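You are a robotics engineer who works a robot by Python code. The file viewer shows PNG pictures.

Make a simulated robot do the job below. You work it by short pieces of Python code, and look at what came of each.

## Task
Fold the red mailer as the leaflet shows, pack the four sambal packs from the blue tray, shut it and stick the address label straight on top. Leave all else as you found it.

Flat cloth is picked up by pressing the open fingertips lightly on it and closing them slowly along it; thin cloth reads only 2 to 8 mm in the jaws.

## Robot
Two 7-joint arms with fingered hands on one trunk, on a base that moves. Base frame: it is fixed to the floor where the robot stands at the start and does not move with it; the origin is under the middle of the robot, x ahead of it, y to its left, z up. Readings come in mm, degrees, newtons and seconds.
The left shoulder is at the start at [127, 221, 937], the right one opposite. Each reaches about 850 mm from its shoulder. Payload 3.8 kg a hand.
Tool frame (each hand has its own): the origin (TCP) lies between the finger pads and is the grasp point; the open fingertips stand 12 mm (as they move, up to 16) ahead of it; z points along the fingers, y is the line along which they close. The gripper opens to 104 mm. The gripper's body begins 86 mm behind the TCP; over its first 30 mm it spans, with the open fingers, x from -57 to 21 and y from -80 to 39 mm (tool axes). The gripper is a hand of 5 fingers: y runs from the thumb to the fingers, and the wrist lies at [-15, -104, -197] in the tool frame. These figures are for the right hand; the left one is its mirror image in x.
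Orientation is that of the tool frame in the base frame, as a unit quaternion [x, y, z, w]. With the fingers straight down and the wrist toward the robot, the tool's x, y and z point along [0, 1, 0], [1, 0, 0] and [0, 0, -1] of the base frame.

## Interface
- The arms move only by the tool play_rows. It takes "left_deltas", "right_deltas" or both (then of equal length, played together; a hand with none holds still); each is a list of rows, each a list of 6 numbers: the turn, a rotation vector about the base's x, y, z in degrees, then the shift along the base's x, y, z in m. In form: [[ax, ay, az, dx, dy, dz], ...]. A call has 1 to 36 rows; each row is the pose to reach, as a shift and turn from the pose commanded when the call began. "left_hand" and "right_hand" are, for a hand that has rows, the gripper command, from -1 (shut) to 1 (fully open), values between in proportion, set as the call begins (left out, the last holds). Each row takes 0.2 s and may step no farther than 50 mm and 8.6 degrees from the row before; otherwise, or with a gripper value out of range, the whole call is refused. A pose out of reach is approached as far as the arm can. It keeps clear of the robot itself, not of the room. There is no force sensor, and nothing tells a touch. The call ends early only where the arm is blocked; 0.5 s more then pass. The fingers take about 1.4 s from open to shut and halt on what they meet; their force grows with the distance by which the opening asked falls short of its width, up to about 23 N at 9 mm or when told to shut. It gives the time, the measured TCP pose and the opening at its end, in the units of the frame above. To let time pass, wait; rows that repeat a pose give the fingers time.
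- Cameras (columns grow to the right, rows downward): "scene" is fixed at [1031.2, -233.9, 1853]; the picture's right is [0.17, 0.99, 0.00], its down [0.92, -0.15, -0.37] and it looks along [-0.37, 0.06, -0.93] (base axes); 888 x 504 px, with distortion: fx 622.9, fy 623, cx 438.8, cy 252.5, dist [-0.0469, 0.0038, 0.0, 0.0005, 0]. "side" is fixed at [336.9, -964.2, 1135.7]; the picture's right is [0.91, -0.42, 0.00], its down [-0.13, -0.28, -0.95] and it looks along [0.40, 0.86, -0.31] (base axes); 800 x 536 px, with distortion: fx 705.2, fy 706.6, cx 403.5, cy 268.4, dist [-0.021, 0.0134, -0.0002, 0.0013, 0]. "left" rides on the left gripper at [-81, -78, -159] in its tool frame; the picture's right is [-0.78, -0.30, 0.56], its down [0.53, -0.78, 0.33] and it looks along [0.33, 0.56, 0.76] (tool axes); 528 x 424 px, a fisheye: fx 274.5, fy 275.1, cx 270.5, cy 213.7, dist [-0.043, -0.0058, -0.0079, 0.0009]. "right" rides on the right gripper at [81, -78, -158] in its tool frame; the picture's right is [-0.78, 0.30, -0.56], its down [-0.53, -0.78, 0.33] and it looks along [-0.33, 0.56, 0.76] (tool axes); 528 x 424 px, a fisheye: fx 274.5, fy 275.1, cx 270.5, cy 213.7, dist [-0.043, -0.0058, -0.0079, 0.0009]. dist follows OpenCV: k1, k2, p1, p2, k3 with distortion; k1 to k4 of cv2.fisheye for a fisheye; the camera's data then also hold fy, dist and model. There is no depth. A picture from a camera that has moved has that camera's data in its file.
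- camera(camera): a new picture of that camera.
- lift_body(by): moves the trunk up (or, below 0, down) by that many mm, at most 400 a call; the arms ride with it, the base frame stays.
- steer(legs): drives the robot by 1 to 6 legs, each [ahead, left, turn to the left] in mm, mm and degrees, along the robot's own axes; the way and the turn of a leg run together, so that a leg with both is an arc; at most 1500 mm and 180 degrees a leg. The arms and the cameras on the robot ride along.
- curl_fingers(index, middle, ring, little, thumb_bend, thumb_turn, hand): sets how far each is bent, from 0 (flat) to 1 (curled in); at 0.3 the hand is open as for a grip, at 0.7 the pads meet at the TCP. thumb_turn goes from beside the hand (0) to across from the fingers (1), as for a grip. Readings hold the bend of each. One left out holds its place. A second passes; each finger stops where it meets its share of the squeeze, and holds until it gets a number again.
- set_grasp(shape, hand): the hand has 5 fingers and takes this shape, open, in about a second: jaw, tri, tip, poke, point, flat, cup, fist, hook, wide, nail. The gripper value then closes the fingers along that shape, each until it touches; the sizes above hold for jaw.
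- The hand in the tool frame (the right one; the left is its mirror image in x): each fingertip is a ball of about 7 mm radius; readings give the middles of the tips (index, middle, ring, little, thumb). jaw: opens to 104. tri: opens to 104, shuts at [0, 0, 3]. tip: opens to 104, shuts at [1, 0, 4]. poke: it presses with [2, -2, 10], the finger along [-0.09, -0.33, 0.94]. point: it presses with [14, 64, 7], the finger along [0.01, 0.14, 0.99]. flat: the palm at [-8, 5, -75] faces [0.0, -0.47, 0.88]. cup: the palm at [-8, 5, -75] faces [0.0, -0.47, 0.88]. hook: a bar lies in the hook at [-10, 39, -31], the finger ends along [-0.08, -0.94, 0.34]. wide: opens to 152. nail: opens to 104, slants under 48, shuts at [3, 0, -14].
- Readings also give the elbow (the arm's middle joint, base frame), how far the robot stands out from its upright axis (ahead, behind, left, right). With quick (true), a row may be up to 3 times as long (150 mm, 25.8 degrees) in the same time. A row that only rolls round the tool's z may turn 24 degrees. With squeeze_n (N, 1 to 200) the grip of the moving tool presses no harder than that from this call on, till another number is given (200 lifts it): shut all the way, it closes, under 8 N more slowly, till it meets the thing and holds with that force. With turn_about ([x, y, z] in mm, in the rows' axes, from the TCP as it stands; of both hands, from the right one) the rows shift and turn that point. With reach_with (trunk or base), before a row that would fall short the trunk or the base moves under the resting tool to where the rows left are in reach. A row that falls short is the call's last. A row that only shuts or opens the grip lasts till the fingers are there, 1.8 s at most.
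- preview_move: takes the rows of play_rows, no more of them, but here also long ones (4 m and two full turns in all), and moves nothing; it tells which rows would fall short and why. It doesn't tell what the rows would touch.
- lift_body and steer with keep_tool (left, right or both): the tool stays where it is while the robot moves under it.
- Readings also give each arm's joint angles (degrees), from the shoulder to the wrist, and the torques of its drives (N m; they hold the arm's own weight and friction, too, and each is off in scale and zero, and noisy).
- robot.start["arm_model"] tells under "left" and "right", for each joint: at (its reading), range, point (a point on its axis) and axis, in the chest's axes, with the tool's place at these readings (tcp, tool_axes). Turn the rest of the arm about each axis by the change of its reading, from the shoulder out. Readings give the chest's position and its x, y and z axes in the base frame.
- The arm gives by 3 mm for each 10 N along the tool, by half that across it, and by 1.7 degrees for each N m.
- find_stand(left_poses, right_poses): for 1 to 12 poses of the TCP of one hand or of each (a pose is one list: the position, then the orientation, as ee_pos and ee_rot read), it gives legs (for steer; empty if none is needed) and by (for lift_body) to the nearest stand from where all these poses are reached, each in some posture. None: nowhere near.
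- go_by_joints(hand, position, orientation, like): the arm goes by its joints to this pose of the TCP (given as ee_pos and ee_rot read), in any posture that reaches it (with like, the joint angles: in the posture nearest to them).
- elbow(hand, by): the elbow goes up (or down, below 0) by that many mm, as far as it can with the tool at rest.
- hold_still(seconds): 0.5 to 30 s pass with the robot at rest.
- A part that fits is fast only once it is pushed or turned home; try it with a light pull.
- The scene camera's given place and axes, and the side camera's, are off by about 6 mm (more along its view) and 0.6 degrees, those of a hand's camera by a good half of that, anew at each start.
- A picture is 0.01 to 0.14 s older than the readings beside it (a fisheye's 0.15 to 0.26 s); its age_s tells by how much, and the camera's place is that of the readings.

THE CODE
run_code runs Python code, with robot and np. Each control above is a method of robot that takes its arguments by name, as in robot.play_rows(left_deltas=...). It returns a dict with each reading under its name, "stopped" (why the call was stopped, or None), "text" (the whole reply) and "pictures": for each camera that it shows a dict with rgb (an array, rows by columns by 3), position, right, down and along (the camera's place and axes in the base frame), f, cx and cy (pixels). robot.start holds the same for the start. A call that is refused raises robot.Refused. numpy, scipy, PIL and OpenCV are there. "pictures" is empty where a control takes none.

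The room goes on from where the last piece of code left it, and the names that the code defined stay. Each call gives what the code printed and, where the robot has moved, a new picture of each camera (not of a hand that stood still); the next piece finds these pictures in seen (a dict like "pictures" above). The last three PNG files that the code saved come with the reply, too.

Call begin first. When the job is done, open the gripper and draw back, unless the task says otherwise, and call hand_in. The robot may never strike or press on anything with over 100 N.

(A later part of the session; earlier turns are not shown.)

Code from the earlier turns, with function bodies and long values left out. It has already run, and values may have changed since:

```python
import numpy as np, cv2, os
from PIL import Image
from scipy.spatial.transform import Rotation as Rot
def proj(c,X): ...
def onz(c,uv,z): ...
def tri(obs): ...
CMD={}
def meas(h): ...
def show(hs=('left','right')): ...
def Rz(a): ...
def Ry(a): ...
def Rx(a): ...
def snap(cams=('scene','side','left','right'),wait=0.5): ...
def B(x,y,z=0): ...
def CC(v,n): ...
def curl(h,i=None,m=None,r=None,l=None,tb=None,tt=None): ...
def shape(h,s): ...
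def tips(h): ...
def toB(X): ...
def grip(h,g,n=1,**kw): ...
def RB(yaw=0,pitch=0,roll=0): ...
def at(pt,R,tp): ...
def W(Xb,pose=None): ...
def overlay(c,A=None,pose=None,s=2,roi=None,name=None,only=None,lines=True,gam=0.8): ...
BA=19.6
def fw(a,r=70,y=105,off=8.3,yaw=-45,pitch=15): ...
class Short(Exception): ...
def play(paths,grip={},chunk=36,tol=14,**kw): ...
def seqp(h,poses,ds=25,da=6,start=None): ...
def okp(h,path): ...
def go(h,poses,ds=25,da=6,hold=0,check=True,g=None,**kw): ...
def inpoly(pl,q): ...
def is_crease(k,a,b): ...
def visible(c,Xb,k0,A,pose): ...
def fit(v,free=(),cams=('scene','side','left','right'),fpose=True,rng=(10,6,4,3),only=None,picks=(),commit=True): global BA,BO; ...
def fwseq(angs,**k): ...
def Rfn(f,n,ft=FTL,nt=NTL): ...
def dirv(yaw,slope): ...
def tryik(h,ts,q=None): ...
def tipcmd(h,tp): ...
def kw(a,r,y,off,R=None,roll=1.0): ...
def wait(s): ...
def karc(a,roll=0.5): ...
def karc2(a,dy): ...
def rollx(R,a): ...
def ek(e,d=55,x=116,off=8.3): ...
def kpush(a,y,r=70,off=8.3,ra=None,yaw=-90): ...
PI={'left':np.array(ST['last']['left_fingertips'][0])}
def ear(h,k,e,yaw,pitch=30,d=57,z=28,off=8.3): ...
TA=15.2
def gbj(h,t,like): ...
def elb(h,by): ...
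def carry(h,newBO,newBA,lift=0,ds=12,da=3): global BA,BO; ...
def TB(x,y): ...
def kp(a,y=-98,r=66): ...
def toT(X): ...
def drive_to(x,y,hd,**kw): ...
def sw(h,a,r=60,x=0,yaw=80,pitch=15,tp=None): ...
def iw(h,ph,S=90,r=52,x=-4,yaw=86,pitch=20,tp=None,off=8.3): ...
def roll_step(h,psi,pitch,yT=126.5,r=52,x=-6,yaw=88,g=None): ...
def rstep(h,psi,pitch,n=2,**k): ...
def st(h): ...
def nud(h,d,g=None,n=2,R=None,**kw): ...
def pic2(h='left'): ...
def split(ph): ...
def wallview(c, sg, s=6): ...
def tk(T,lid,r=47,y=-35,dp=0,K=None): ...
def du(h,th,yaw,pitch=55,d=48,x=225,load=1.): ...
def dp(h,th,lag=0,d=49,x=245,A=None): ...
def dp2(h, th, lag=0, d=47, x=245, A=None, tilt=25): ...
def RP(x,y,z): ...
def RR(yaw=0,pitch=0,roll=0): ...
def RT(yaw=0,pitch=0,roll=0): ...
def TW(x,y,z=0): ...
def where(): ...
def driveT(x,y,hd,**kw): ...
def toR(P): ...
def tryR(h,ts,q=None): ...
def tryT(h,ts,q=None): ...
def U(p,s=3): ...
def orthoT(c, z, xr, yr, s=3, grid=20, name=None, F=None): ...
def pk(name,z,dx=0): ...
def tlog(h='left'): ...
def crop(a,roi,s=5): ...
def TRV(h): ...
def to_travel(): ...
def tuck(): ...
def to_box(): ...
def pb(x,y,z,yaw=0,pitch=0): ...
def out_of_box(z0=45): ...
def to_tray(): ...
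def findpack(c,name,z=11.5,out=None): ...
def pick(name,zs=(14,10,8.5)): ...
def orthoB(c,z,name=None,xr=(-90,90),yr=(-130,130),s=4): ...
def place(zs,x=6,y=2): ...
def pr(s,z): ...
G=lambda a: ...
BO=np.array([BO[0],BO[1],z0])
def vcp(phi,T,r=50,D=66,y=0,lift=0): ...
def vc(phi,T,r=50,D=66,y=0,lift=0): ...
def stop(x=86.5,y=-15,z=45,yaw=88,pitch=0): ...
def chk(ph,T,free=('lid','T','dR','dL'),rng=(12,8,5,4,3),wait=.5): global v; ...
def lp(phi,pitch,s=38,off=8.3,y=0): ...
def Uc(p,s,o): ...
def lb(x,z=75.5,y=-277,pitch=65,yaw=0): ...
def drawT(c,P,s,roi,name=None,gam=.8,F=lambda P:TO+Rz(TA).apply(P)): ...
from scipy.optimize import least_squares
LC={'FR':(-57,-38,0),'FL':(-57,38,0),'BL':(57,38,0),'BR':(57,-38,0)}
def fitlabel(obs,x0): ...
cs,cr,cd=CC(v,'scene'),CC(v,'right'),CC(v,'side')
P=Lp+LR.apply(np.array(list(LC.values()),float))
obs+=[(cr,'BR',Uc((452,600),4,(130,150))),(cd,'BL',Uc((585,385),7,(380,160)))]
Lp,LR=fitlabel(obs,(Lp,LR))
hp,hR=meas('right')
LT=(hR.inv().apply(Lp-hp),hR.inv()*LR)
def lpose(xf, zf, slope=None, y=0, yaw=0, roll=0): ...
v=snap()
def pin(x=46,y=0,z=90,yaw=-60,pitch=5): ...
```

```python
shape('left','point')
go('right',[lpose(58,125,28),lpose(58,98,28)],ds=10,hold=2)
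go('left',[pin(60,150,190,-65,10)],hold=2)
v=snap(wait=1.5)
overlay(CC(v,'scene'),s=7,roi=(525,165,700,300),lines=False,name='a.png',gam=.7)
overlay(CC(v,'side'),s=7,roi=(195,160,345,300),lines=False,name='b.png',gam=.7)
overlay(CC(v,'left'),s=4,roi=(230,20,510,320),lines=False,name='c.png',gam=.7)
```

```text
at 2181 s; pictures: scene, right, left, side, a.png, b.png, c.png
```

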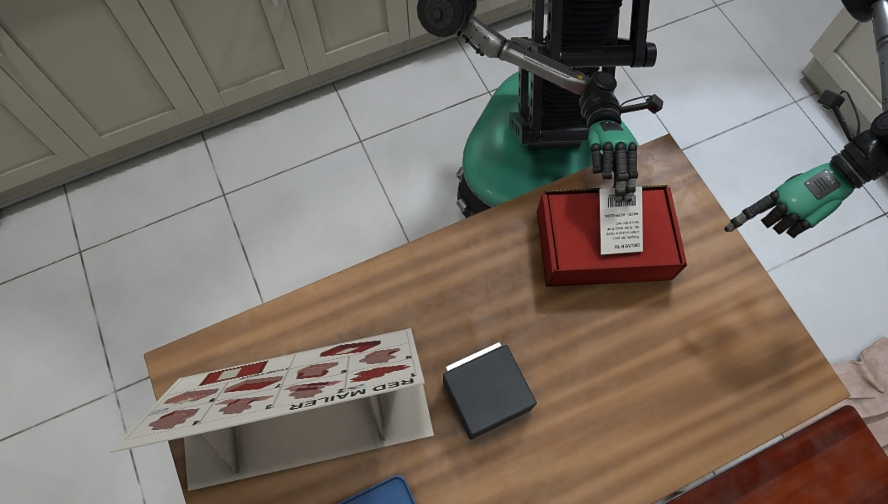

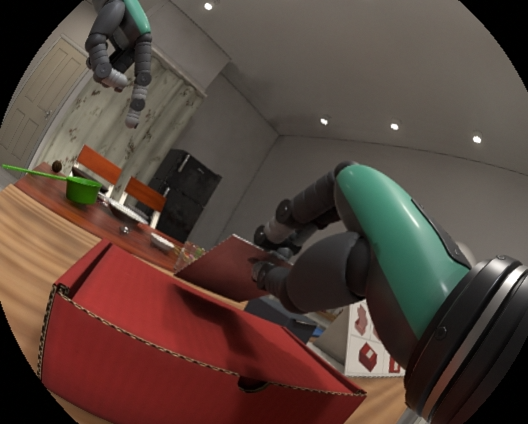

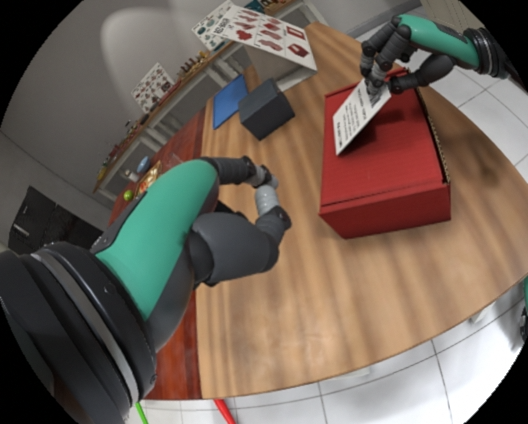

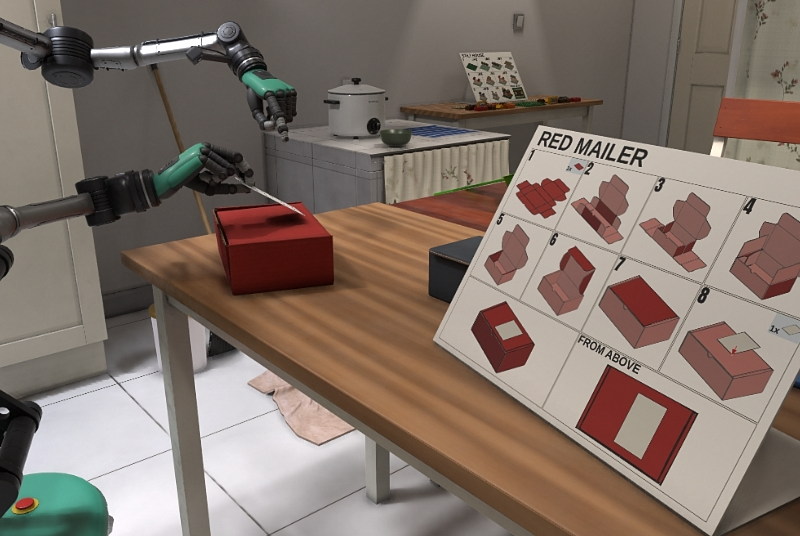

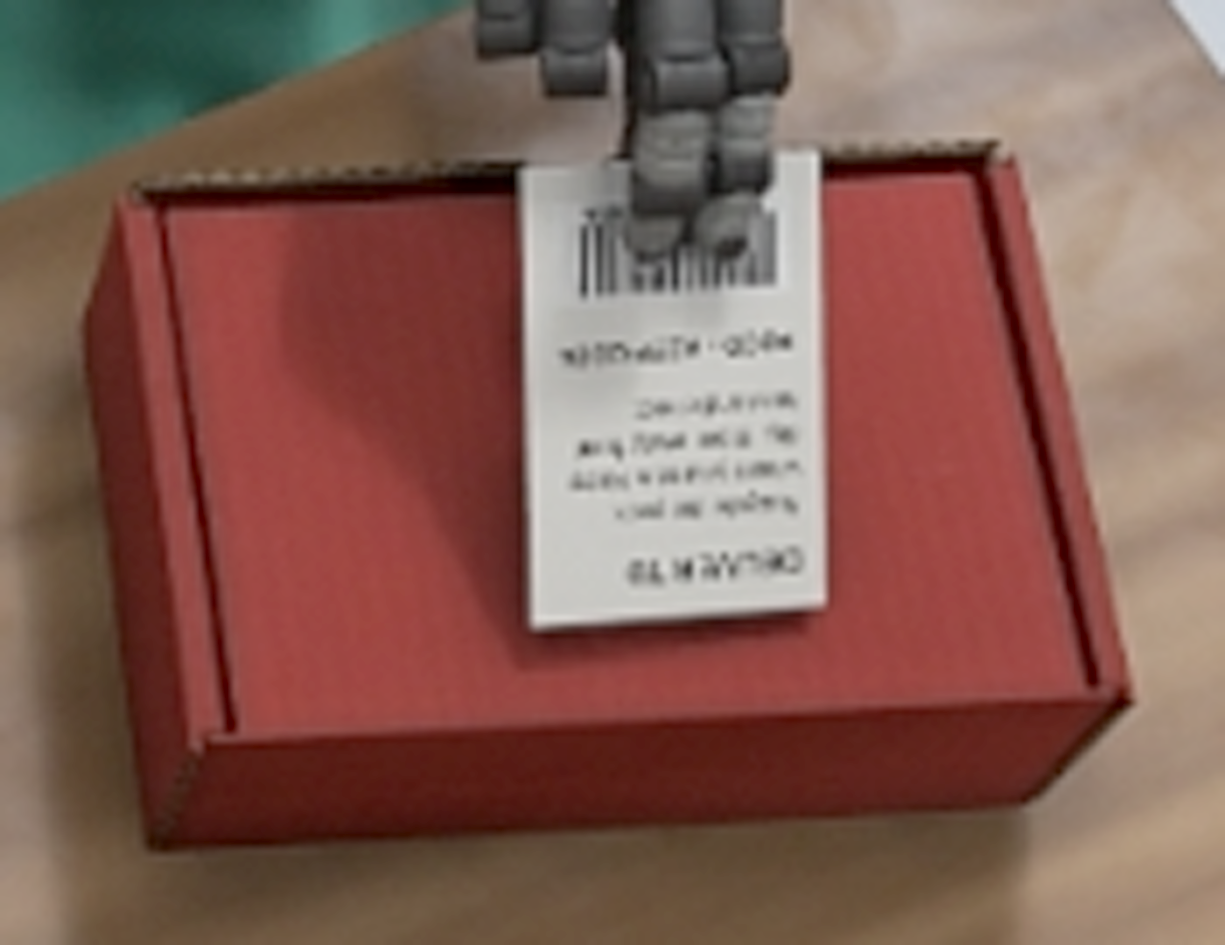

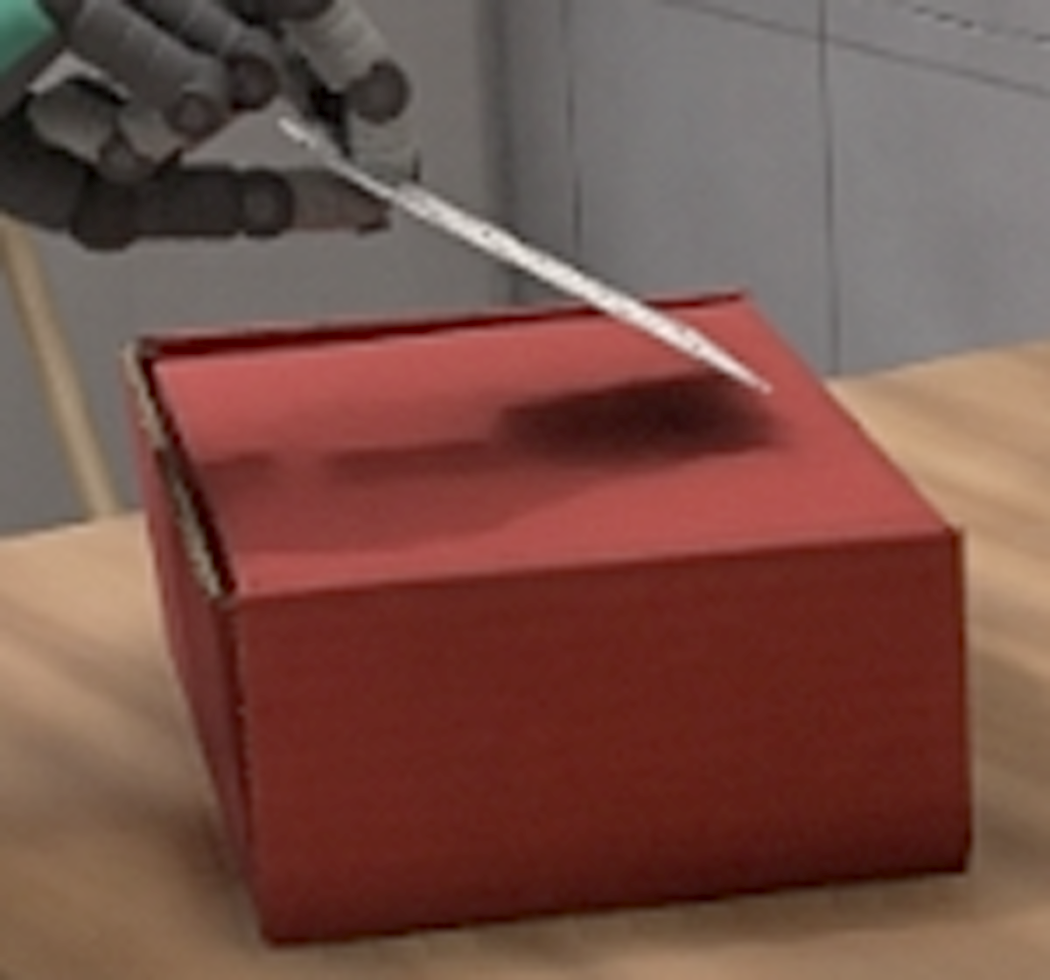

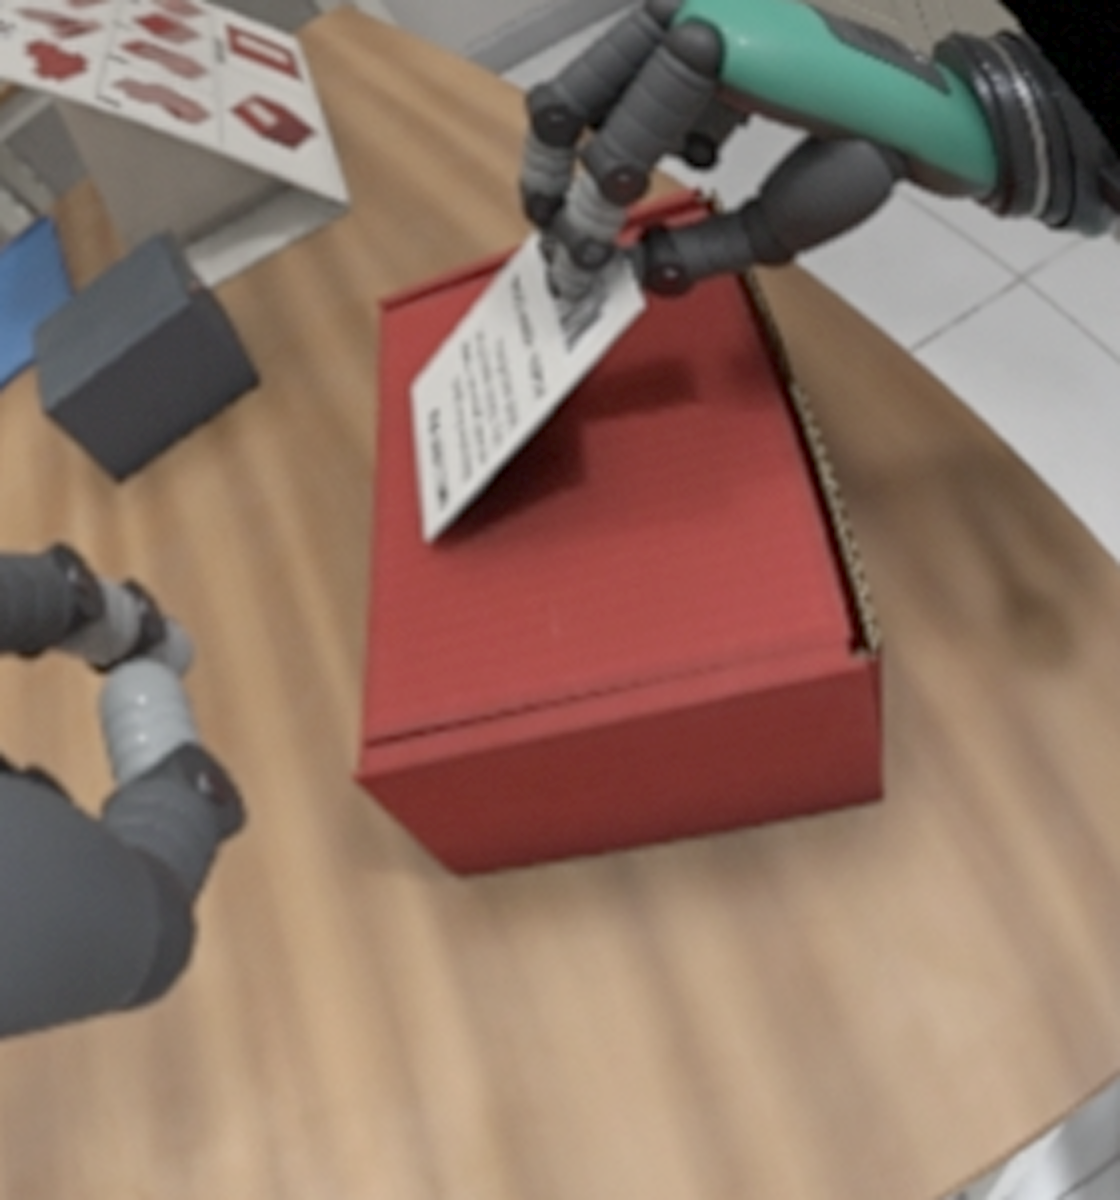

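```python
import inspect
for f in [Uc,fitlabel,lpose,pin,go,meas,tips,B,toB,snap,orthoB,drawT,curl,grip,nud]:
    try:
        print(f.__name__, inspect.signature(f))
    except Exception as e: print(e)
print(BO,BA,LC)
print(LT[0],LT[1].as_rotvec(degrees=True))
print(type(v), v.keys() if hasattr(v,'keys') else None)
print(meas('right'))
print(tips('right'))
print(tips('left'))
```

```text
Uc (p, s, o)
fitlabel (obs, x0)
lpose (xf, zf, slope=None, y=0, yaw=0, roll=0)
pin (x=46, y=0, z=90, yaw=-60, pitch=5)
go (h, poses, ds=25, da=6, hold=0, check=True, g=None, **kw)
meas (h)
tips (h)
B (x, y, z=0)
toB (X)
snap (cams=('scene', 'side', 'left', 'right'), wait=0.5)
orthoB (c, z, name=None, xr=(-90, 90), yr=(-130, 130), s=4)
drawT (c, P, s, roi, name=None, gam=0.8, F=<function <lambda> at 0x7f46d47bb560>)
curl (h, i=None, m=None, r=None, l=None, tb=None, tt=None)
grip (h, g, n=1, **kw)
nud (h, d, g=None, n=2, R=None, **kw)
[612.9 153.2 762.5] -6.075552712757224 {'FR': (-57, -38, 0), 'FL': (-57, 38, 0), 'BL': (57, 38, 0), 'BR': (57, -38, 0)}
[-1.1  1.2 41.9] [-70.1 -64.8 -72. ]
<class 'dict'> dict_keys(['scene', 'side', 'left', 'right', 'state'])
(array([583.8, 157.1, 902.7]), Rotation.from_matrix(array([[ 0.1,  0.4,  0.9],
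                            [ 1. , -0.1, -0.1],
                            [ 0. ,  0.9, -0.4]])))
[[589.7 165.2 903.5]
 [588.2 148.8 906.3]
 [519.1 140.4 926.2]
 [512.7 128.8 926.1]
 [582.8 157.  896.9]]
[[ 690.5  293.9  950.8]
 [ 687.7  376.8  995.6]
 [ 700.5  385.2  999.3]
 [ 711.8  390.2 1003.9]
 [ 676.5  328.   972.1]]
at 2181 s; pictures: none, as the robot has not moved
```

```python
np.set_printoptions(precision=2,suppress=True)
import dis
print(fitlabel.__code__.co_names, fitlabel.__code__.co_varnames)
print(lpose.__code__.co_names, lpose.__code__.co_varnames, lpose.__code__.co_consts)
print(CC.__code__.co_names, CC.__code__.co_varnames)
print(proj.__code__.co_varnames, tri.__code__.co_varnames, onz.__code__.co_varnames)
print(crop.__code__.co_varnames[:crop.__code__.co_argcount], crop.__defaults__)
print(Uc((518,168),7,(525,165)))
cs,cl,cd,cr=[CC(v,n) for n in ('scene','left','side','right')]
print(cs.keys())
```

```text
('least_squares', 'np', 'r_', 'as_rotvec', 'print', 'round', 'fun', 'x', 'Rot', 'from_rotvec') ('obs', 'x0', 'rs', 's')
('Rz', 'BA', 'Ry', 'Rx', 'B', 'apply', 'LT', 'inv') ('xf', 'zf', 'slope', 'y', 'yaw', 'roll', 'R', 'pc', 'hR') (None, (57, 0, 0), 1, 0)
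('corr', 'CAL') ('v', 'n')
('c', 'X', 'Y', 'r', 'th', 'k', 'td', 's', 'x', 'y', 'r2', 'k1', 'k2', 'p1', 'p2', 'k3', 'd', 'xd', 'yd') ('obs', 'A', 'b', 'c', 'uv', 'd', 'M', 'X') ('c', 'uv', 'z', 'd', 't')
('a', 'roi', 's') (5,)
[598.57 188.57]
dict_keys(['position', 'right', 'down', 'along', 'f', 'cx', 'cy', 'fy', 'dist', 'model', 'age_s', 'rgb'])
at 2181 s; pictures: none, as the robot has not moved
```

```python
BC={'FR':(-77.5,-119.8,79.3),'FL':(-77.5,119.8,79.3),'BL':(77.5,119.8,79.3),'BR':(77.5,-119.8,79.3)}
S=lambda p:Uc(p,7,(525,165)); L_=lambda p:Uc(p,4,(230,20)); D_=lambda p:Uc(p,7,(195,160))
bobs=[(cs,'FR',S((118,205))),(cs,'FL',S((1015,158))),(cs,'BL',S((1133,703))),(cs,'BR',S((193,748))),
      (cl,'BL',L_((355,778))),(cl,'FL',L_((878,660))),(cl,'BR',L_((380,303))),
      (cd,'BR',D_((960,530))),(cd,'FR',D_((238,600))),(cd,'BL',D_((748,290)))]
def fitbox(obs,x0=None,freez=False):
    def rs(x):
        R=Rz(x[2]); o=np.array([x[0],x[1],762.5+(x[3] if freez else 0)])
        return np.concatenate([np.ravel(proj(c,o+R.apply(BC[k])))-uv for c,k,uv in obs]+[[x[3]*0.01]])
    s=least_squares(rs,[BO[0],BO[1],BA,0]); print(s.x, np.round(s.fun,1)); return s.x
xb=fitbox(bobs); fitbox(bobs,freez=True); fitbox(bobs[:4]); fitbox(bobs[4:7]); fitbox(bobs[7:])
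lobs=[(cs,'FR',S((518,168))),(cs,'FL',S((820,150))),(cs,'BL',S((827,606))),(cs,'BR',S((531,630))),
      (cl,'BL',L_((428,543))),(cl,'BR',L_((412,385))),(cl,'FL',L_((645,305))),
      (cd,'BR',D_((770,391))),(cd,'FL',D_((280,120)))]
hp,hR=meas('right')
Lp0=hp+hR.apply(LT[0]); LR0=hR*LT[1]
print(Lp0,LR0.as_euler('ZYX',degrees=True))
Lp,LR=fitlabel(lobs,(Lp0,LR0))
print(Lp,LR.as_euler('ZYX',degrees=True))
```

```text
[614.19 149.32  -6.11   0.  ] [ 0.  -2.1  0.4 -1.7  0.9 -1.7 -0.1 -0.8  0.3 -0.2 -0.9  0.7 -0.7 -1.7  1.4  0.4  1.4 -0.2  1.   1.1  0. ]
[614.16 149.27  -6.11  -0.67] [-0.1 -1.9  0.2 -1.5  0.8 -1.6 -0.2 -0.6  0.6  0.  -0.9  1.  -0.5 -1.5  1.4  0.8  1.4  0.3  1.   1.4 -0. ]
[617.01 147.96  -6.2    0.  ] [-0.3 -0.7  0.2 -0.2  0.7 -0.  -0.6  0.8  0. ]
[614.1  149.62  -5.81   0.  ] [ 0.8  0.2 -0.3  0.5 -1.  -1.4  0. ]
[612.93 151.96  -6.15   0.  ] [-0.   0.1  0.1 -0.6 -0.1  0.8  0. ]
[621.67 151.05 885.77] [-5.92 28.17 -0.18]
res [ 0.9 -0.6  0.4 -0.9  0.1 -0.8  0.4 -1.  -0.1 -0.6  0.3  0.1  0.6 -0.6  2.2  1.1  1.9  1. ]
[619.36 152.83 881.2 ] [-5.26 31.78 -3.19]
at 2181 s; pictures: none, as the robot has not moved
```

```python
v=snap()
cs,cl,cd,cr=[CC(v,n) for n in ('scene','left','side','right')]
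Image.fromarray(cr['rgb']).resize((1056,848),Image.LANCZOS).save('r.png')
Image.fromarray(cl['rgb']).resize((1056,848),Image.LANCZOS).save('l.png')
Image.fromarray(cd['rgb'][100:300,130:400]).resize((1350,1000),Image.LANCZOS).save('d.png')
```

```text
at 2182 s; pictures: scene, side, r.png, l.png, d.png
```

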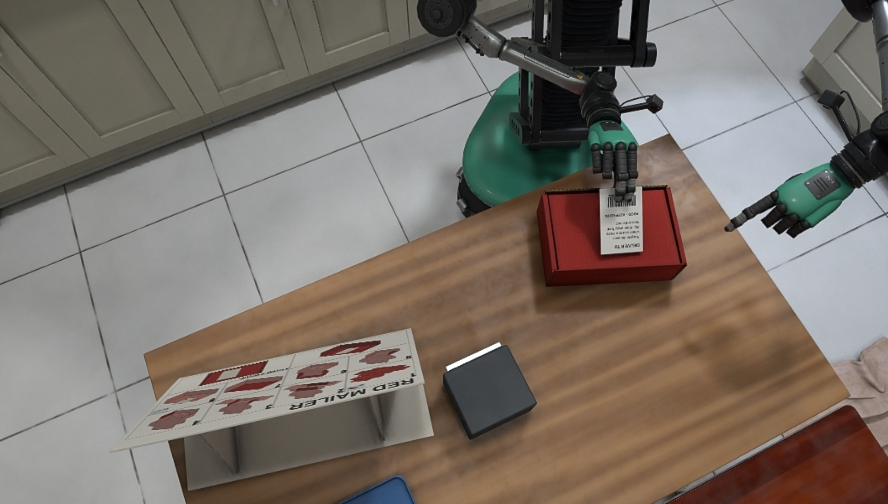

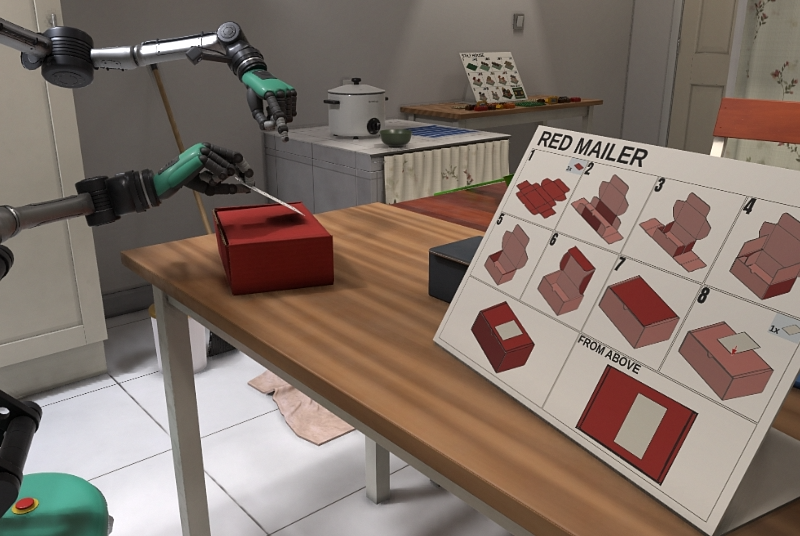

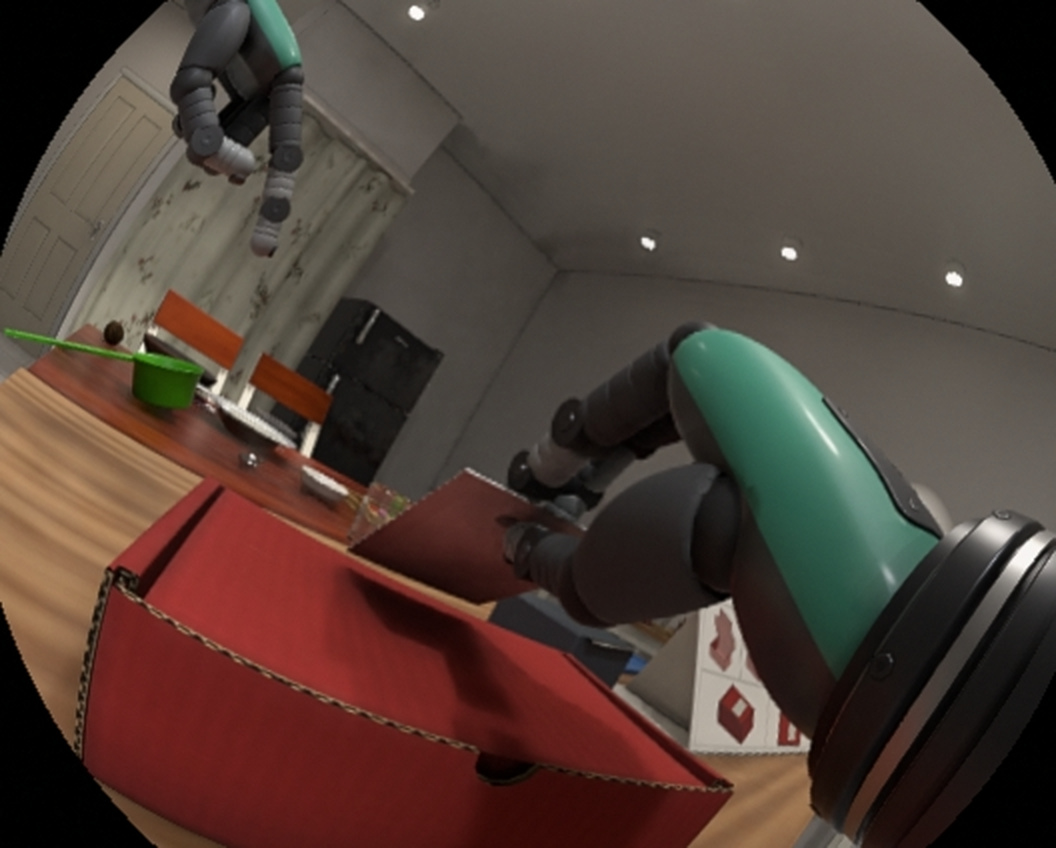

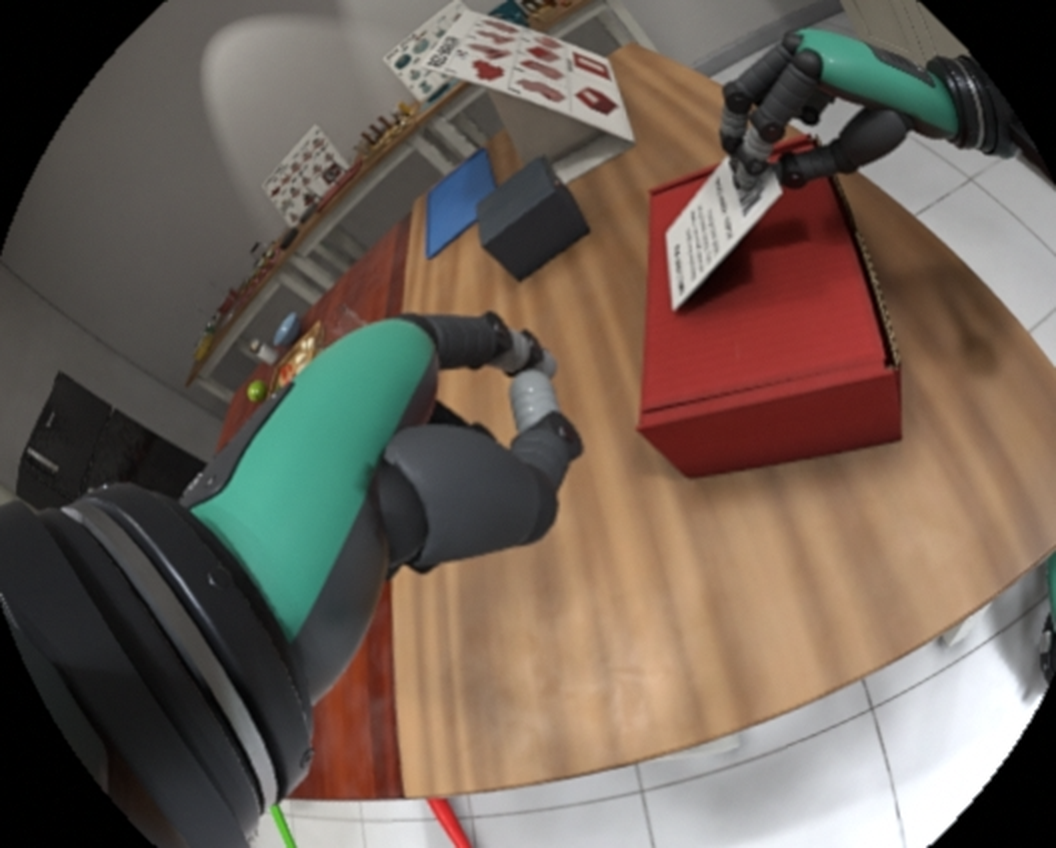

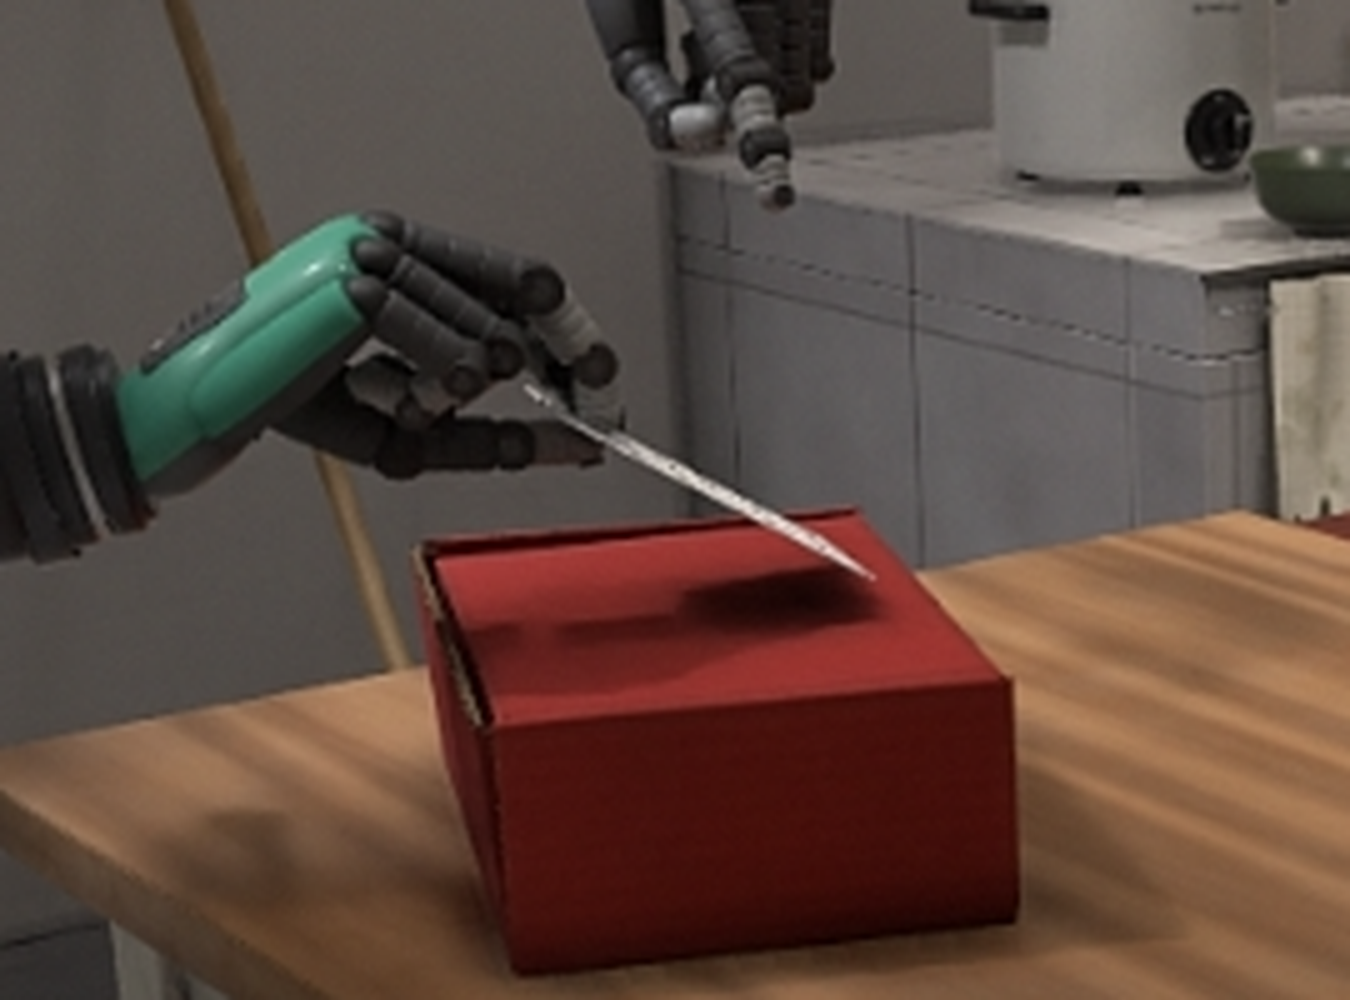

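```python
BO=np.array([614.2,149.3,762.5]); BA=-6.1
print(B(0,0,0), toB(Lp), toB(Lp0))
def zoom(c,x0,y0,x1,y1,s,name,gam=0.7):
    a=(255*(c['rgb'][y0:y1,x0:x1]/255.)**gam).astype(np.uint8)
    Image.fromarray(a).resize(((x1-x0)*s,(y1-y0)*s),Image.BICUBIC).save(name)
zoom(cr,160,220,310,320,8,'r.png')
for k in LC: print(k,(np.ravel(proj(cr,Lp+LR.apply(LC[k])))-[160,220]+.5)*8,(np.ravel(proj(cr,Lp0+LR0.apply(LC[k])))-[160,220]+.5)*8)
```

```text
[614.2 149.3 762.5] [  4.75   4.06 118.7 ] [  7.24   2.53 123.27]
FR [1274.56  445.39] [1286.1   454.14]
FL [564.01  92.08] [586.23  57.99]
BL [ 89.96 429.35] [135.72 357.83]
BR [624.18 650.17] [652.71 610.54]
at 2182 s; pictures: r.png
```

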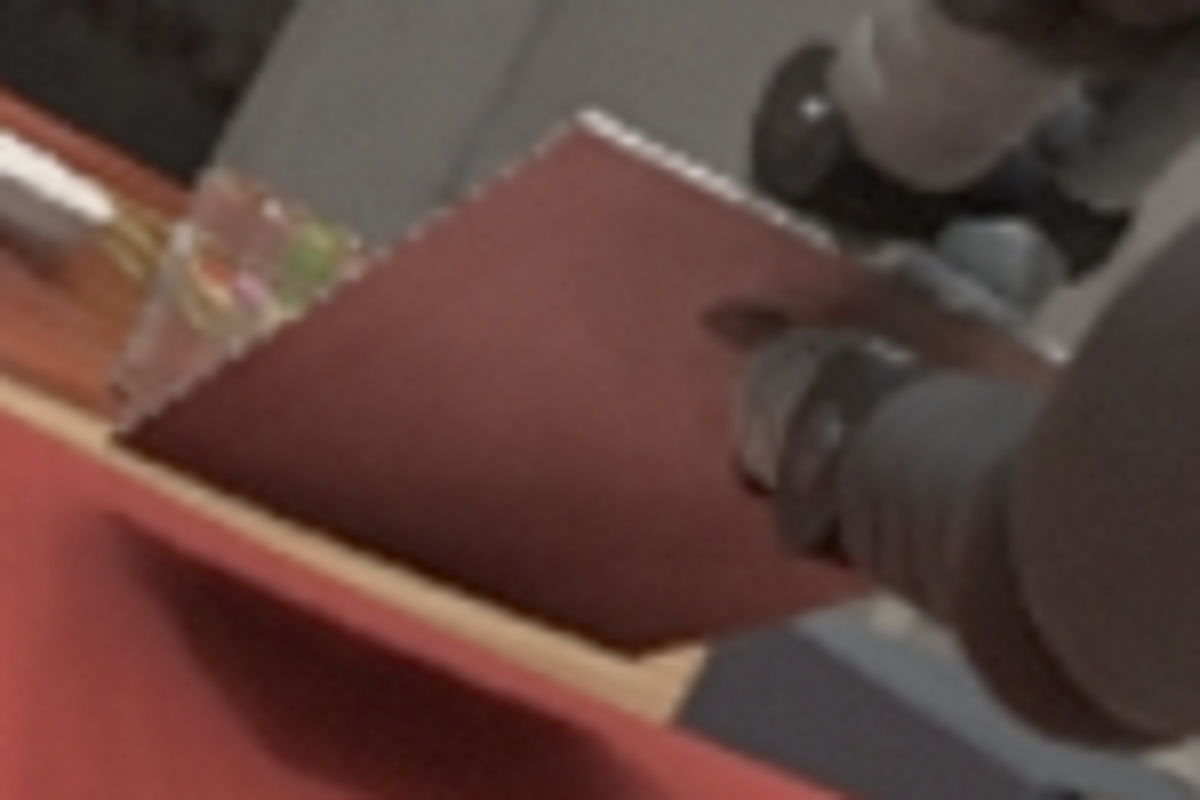

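```python
R_=lambda p:Uc(p,8,(160,220))
lobs2=lobs+[(cr,'FL',R_((586,114))),(cr,'BL',R_((108,435))),(cr,'BR',R_((630,658)))]
Lp,LR=fitlabel(lobs2,(Lp0,LR0))
print(toB(Lp),(Rz(-BA)*LR).as_euler('ZYX',degrees=True))
for k in LC: print(k,toB(Lp+LR.apply(LC[k])))
hp,hR=meas('right')
LT=(hR.inv().apply(Lp-hp),hR.inv()*LR)
print('hand',toB(hp),toB(CMD['right'][0]))
print([toB(t) for t in tips('right')])
for k in BC: print(k,np.ravel(proj(cr,B(*BC[k])))*2+1)
```

```text
res [-0.2 -0.5 -0.7 -0.9 -0.6 -0.8 -0.3 -0.9 -0.  -1.3  0.3 -0.2  0.9 -1.2  2.4  1.4  1.8  1.5 -0.8 -0.7 -1.2 -0.2  0.  -0.4]
[  4.6    2.65 118.31] [ 1.1  31.48 -2.94]
FR [-42.26 -36.2  149.74]
FL [-45.75  39.64 146.41]
BL [51.46 41.51 86.89]
BR [ 54.95 -34.34  90.22]
hand [-31.06   4.53 140.2 ] [-32.37   5.88 141.59]
[array([-26.07,  13.21, 140.98]), array([-25.85,  -3.23, 143.84]), array([-93.58, -18.92, 163.74]), array([-98.77, -31.13, 163.63]), array([-32.03,   4.28, 134.44])]
FR [734.13 782.37]
FL [101.76 561.94]
BL [205.89 472.98]
BR [571.35 652.99]
at 2182 s; pictures: none, as the robot has not moved
```

```python
cp,cR=CMD['right']
LT=(cR.inv().apply(Lp-cp),cR.inv()*LR)
P=lpose(58,83.5,31.5)
print(toB(P[0]), (P[1]*cR.inv()).as_rotvec(degrees=True))
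go('right',[P],ds=4,da=1.5,hold=2)
v=snap()
cs,cl,cd,cr=[CC(v,n) for n in ('scene','left','side','right')]
zoom(cs,525,165,695,295,7,'s.png'); zoom(cl,300,50,470,250,6,'l.png'); zoom(cr,40,200,380,424,4,'r.png')
```

```text
[-27.39   3.9  136.74] [ 2.5  -0.22 -2.63]
at 2184 s; pictures: scene, right, side, s.png, l.png, r.png
```

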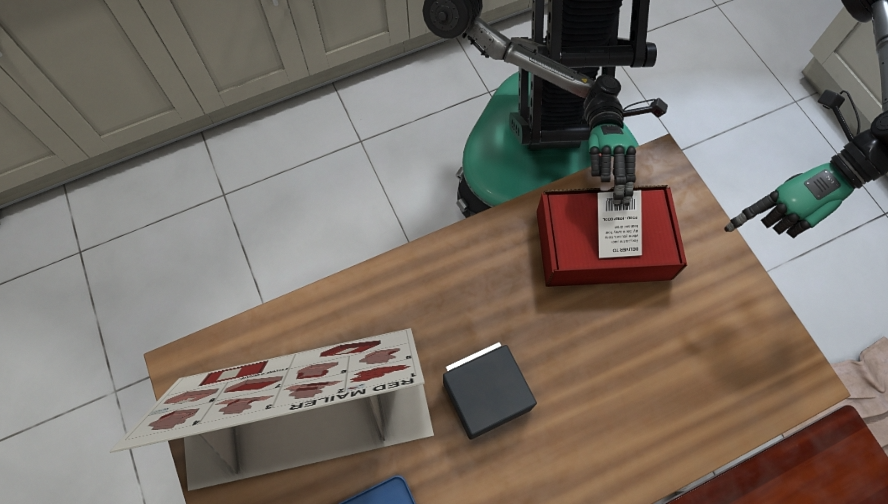

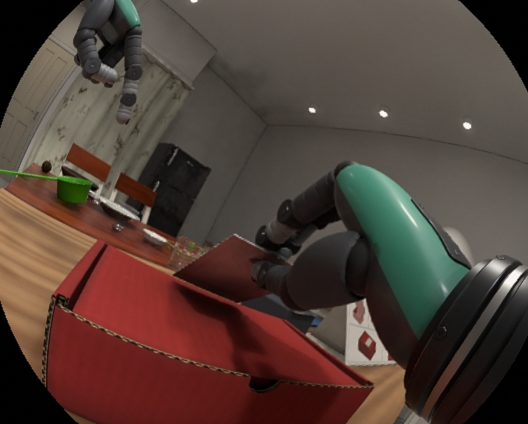

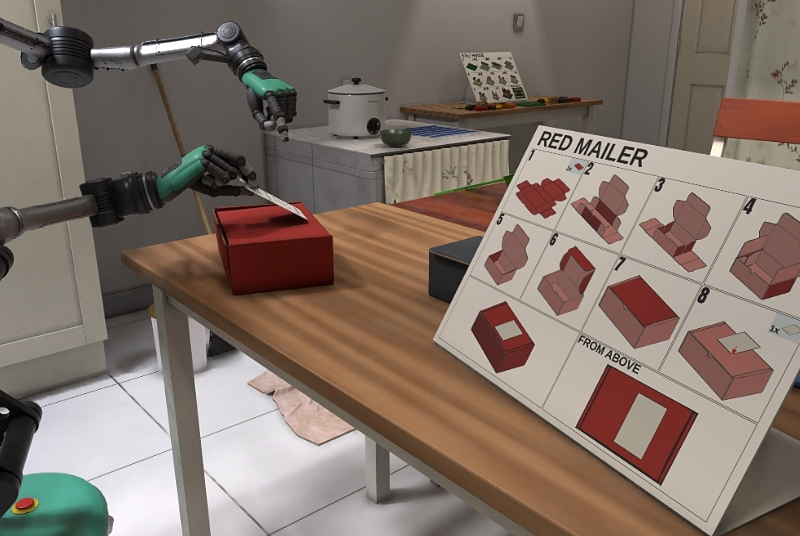

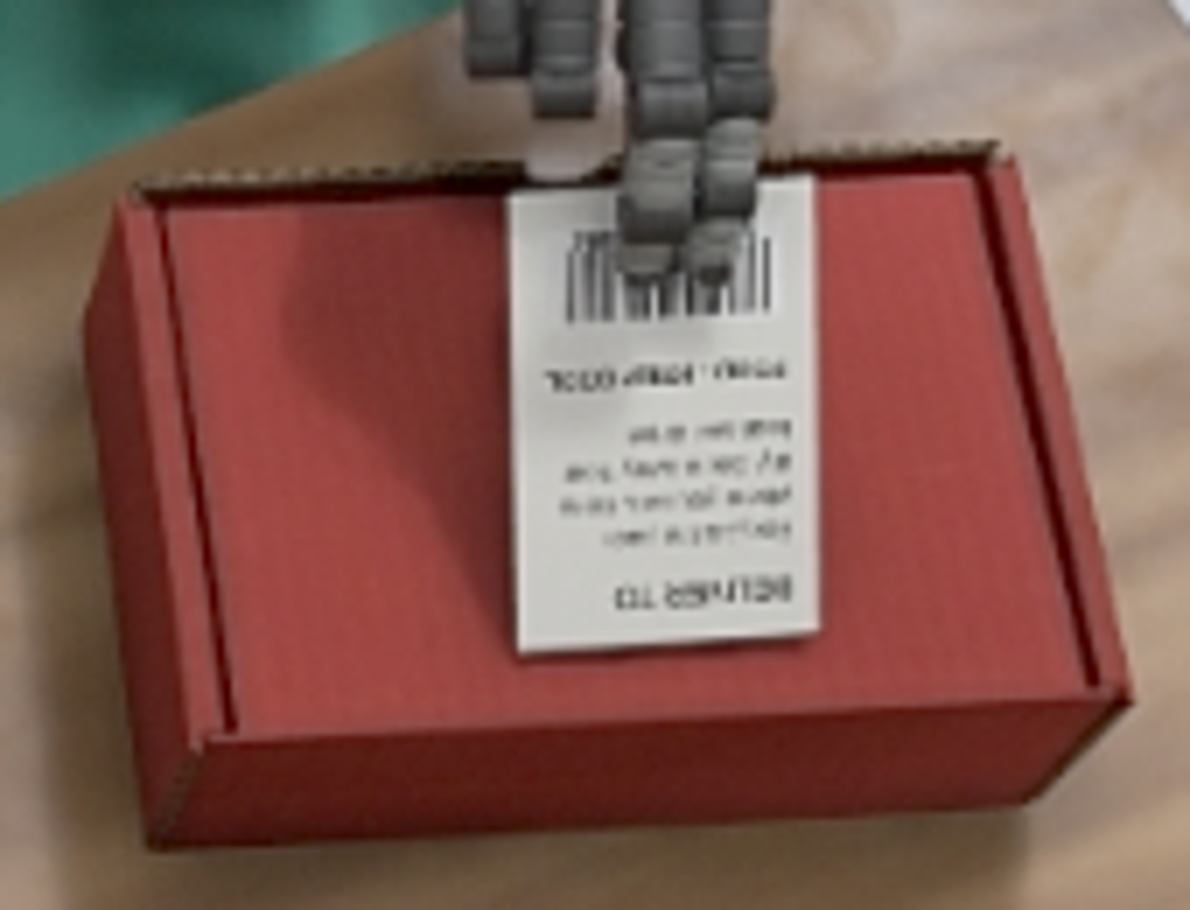

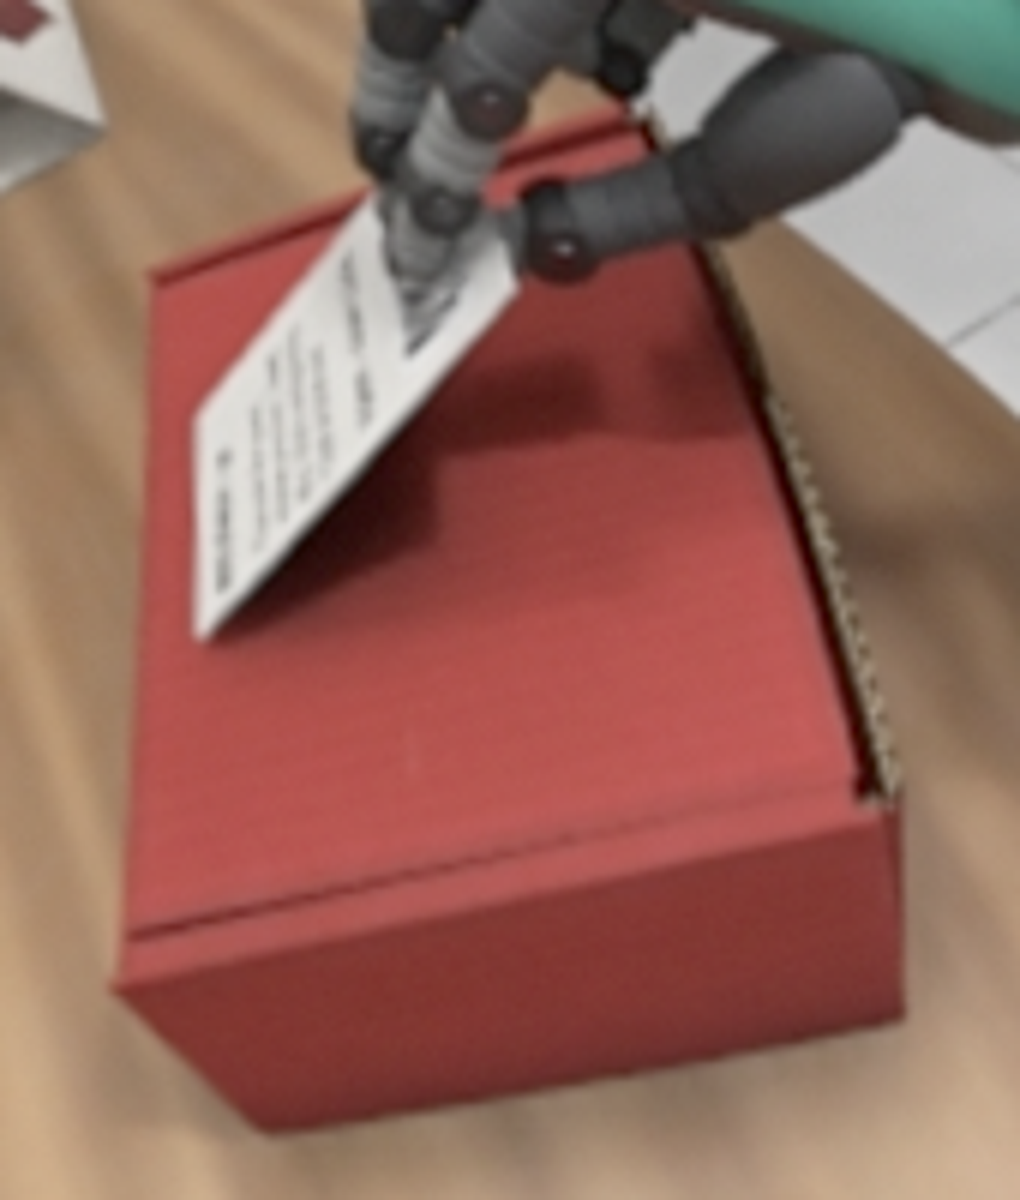

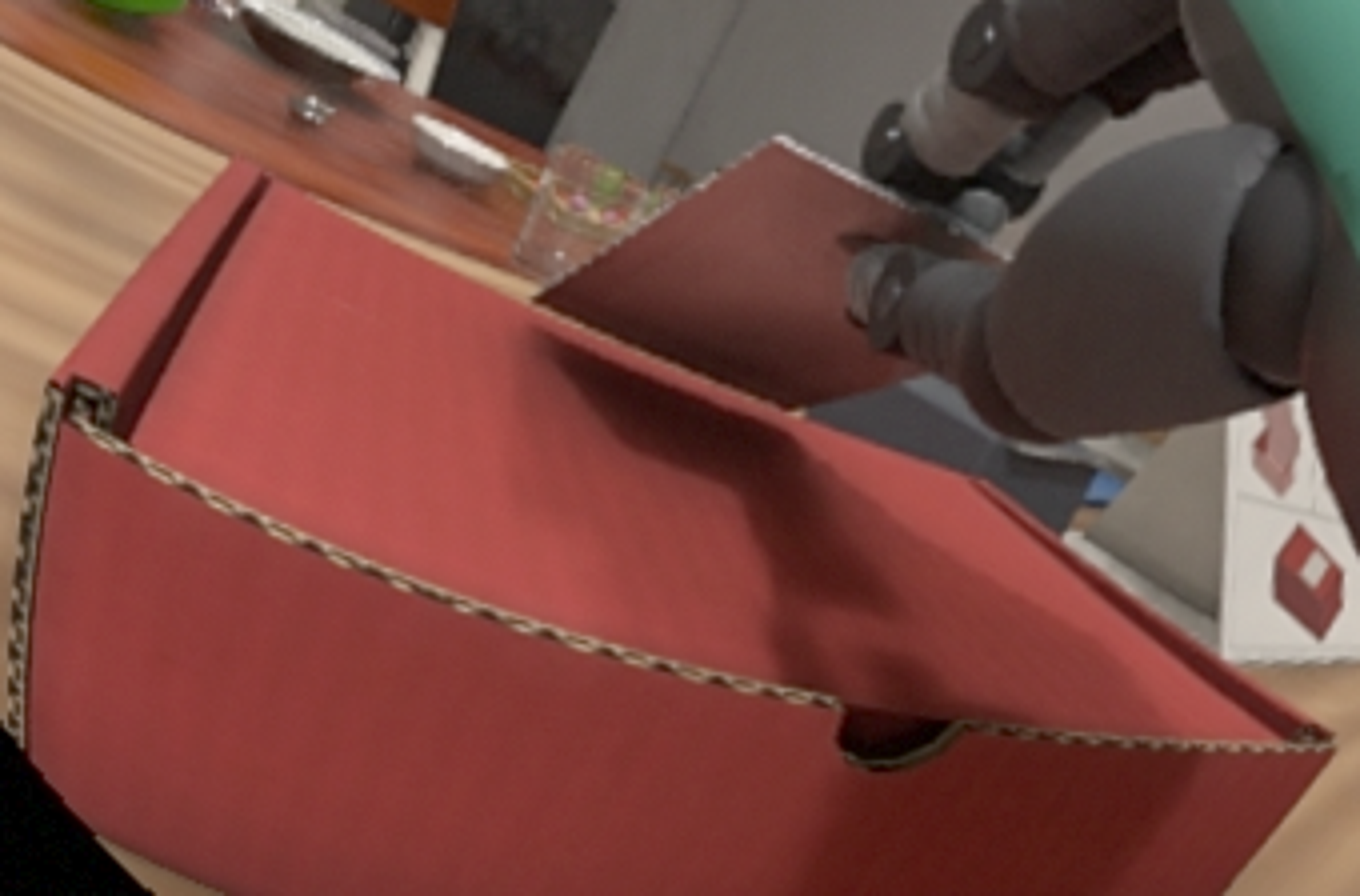

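```python
def shiftcam(c,obs):
    # move the camera so the box corners land on the box frame
    def mk(x):
        d=dict(c); R=Rz(x[2]); o=B(0,0,79)
        d['position']=o+R.apply(np.array(c['position'])-o)+[x[0],x[1],0]
        for k in('right','down','along'): d[k]=R.apply(c[k])
        return d
    s=least_squares(lambda x:np.concatenate([np.ravel(proj(mk(x),B(*BC[k])))-uv for k,uv in obs]),[0,0,0]); print('cam',s.x,np.round(s.fun,1))
    return mk(s.x)
sobs=[(k,uv) for c,k,uv in bobs[:4]]
cs2=shiftcam(cs,sobs)
L6=lambda p:Uc(p,6,(300,50)); R4=lambda p:Uc(p,4,(40,200))
cl2=shiftcam(cl,[('BL',L6((110,990))),('FL',L6((897,812))),('BR',L6((145,270)))])
cr2=shiftcam(cr,[('FL',R4((50,385))),('FR',R4((1335,745))),('BL',R4((235,157))),('BR',R4((985,478)))])
ob=[(cs2,'FR',S((507,194))),(cs2,'FL',S((816,173))),(cs2,'BL',S((820,630))),(cs2,'BR',S((518,654))),
    (cl2,'BL',L6((200,643))),(cl2,'BR',L6((196,415))),(cl2,'FL',L6((520,285))),
    (cr2,'FL',R4((779,136))),(cr2,'BL',R4((533,299))),(cr2,'BR',R4((797,410)))]
cp,cR=CMD['right']
Lp,LR=fitlabel(ob,(cp+cR.apply(LT[0]),cR*LT[1]))
print(toB(Lp),(Rz(-BA)*LR).as_euler('ZYX',degrees=True))
for k in LC: print(k,toB(Lp+LR.apply(LC[k])))
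for k,p in (('BL',(820,630)),('BR',(518,654))): print(k,toB(onz(cs2,S(p),762.5+84)))
```

```text
cam [-2.81  1.34  0.1 ] [-0.3 -0.7  0.2 -0.2  0.7 -0.  -0.6  0.8]
cam [-0.42 -0.42 -0.33] [ 0.9  0.  -0.6  0.4 -0.4 -0.4]
cam [ 1.26  0.86 -0.69] [-0.3 -0.4  2.6 -4.3 -0.5 -1.9  1.3 -0.2]
res [ 0.5  0.4 -0.1  1.2 -0.6  1.1 -0.4  0.   0.3 -0.6  0.6 -0.1  1.   1.1  0.9 -0.5 -0.7 -0.4  0.  -0.4]
[  9.     1.77 114.09] [ 0.17 31.56  0.13]
FR [-39.5  -36.37 143.85]
FL [-39.63  39.63 144.  ]
BL [57.51 39.91 84.34]
BR [ 57.64 -36.09  84.19]
BL [[55.37 41.56 84.  ]]
BR [[ 57.57 -35.31  84.  ]]
at 2184 s; pictures: none, as the robot has not moved
```

```python
cp,cR=CMD['right']; q=np.ravel(toB(cp)); print(q)
yy=q[1]-1.5
Rr=99.8
def circ(sl,xf=58,zf=79.0,y=None):
    return (B(xf-Rr*np.cos(np.radians(sl)), yy if y is None else y, zf+Rr*np.sin(np.radians(sl))),cR)
go('right',[circ(31.6,zf=82)],ds=3,hold=1)
go('right',[circ(s) for s in (31.6,30,28,26,24,22,20)],ds=3,hold=2)
v=snap()
cs,cl,cd,cr=[CC(v,n) for n in ('scene','left','side','right')]
zoom(cs,525,165,695,295,7,'s.png'); zoom(cl,300,50,470,250,6,'l.png'); zoom(cd,150,130,350,300,6,'d.png')
print([toB(t) for t in tips('right')])
```

```text
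[-27.39   3.9  136.74]
[array([-30.7 ,   9.77, 116.09]), array([-30.49,  -7.86, 115.97]), array([-99.35, -19.98, 135.33]), array([-105.1 ,  -31.91,  134.7 ]), array([-35.69,   2.04, 106.16])]
at 2188 s; pictures: scene, right, side, s.png, l.png, d.png
```

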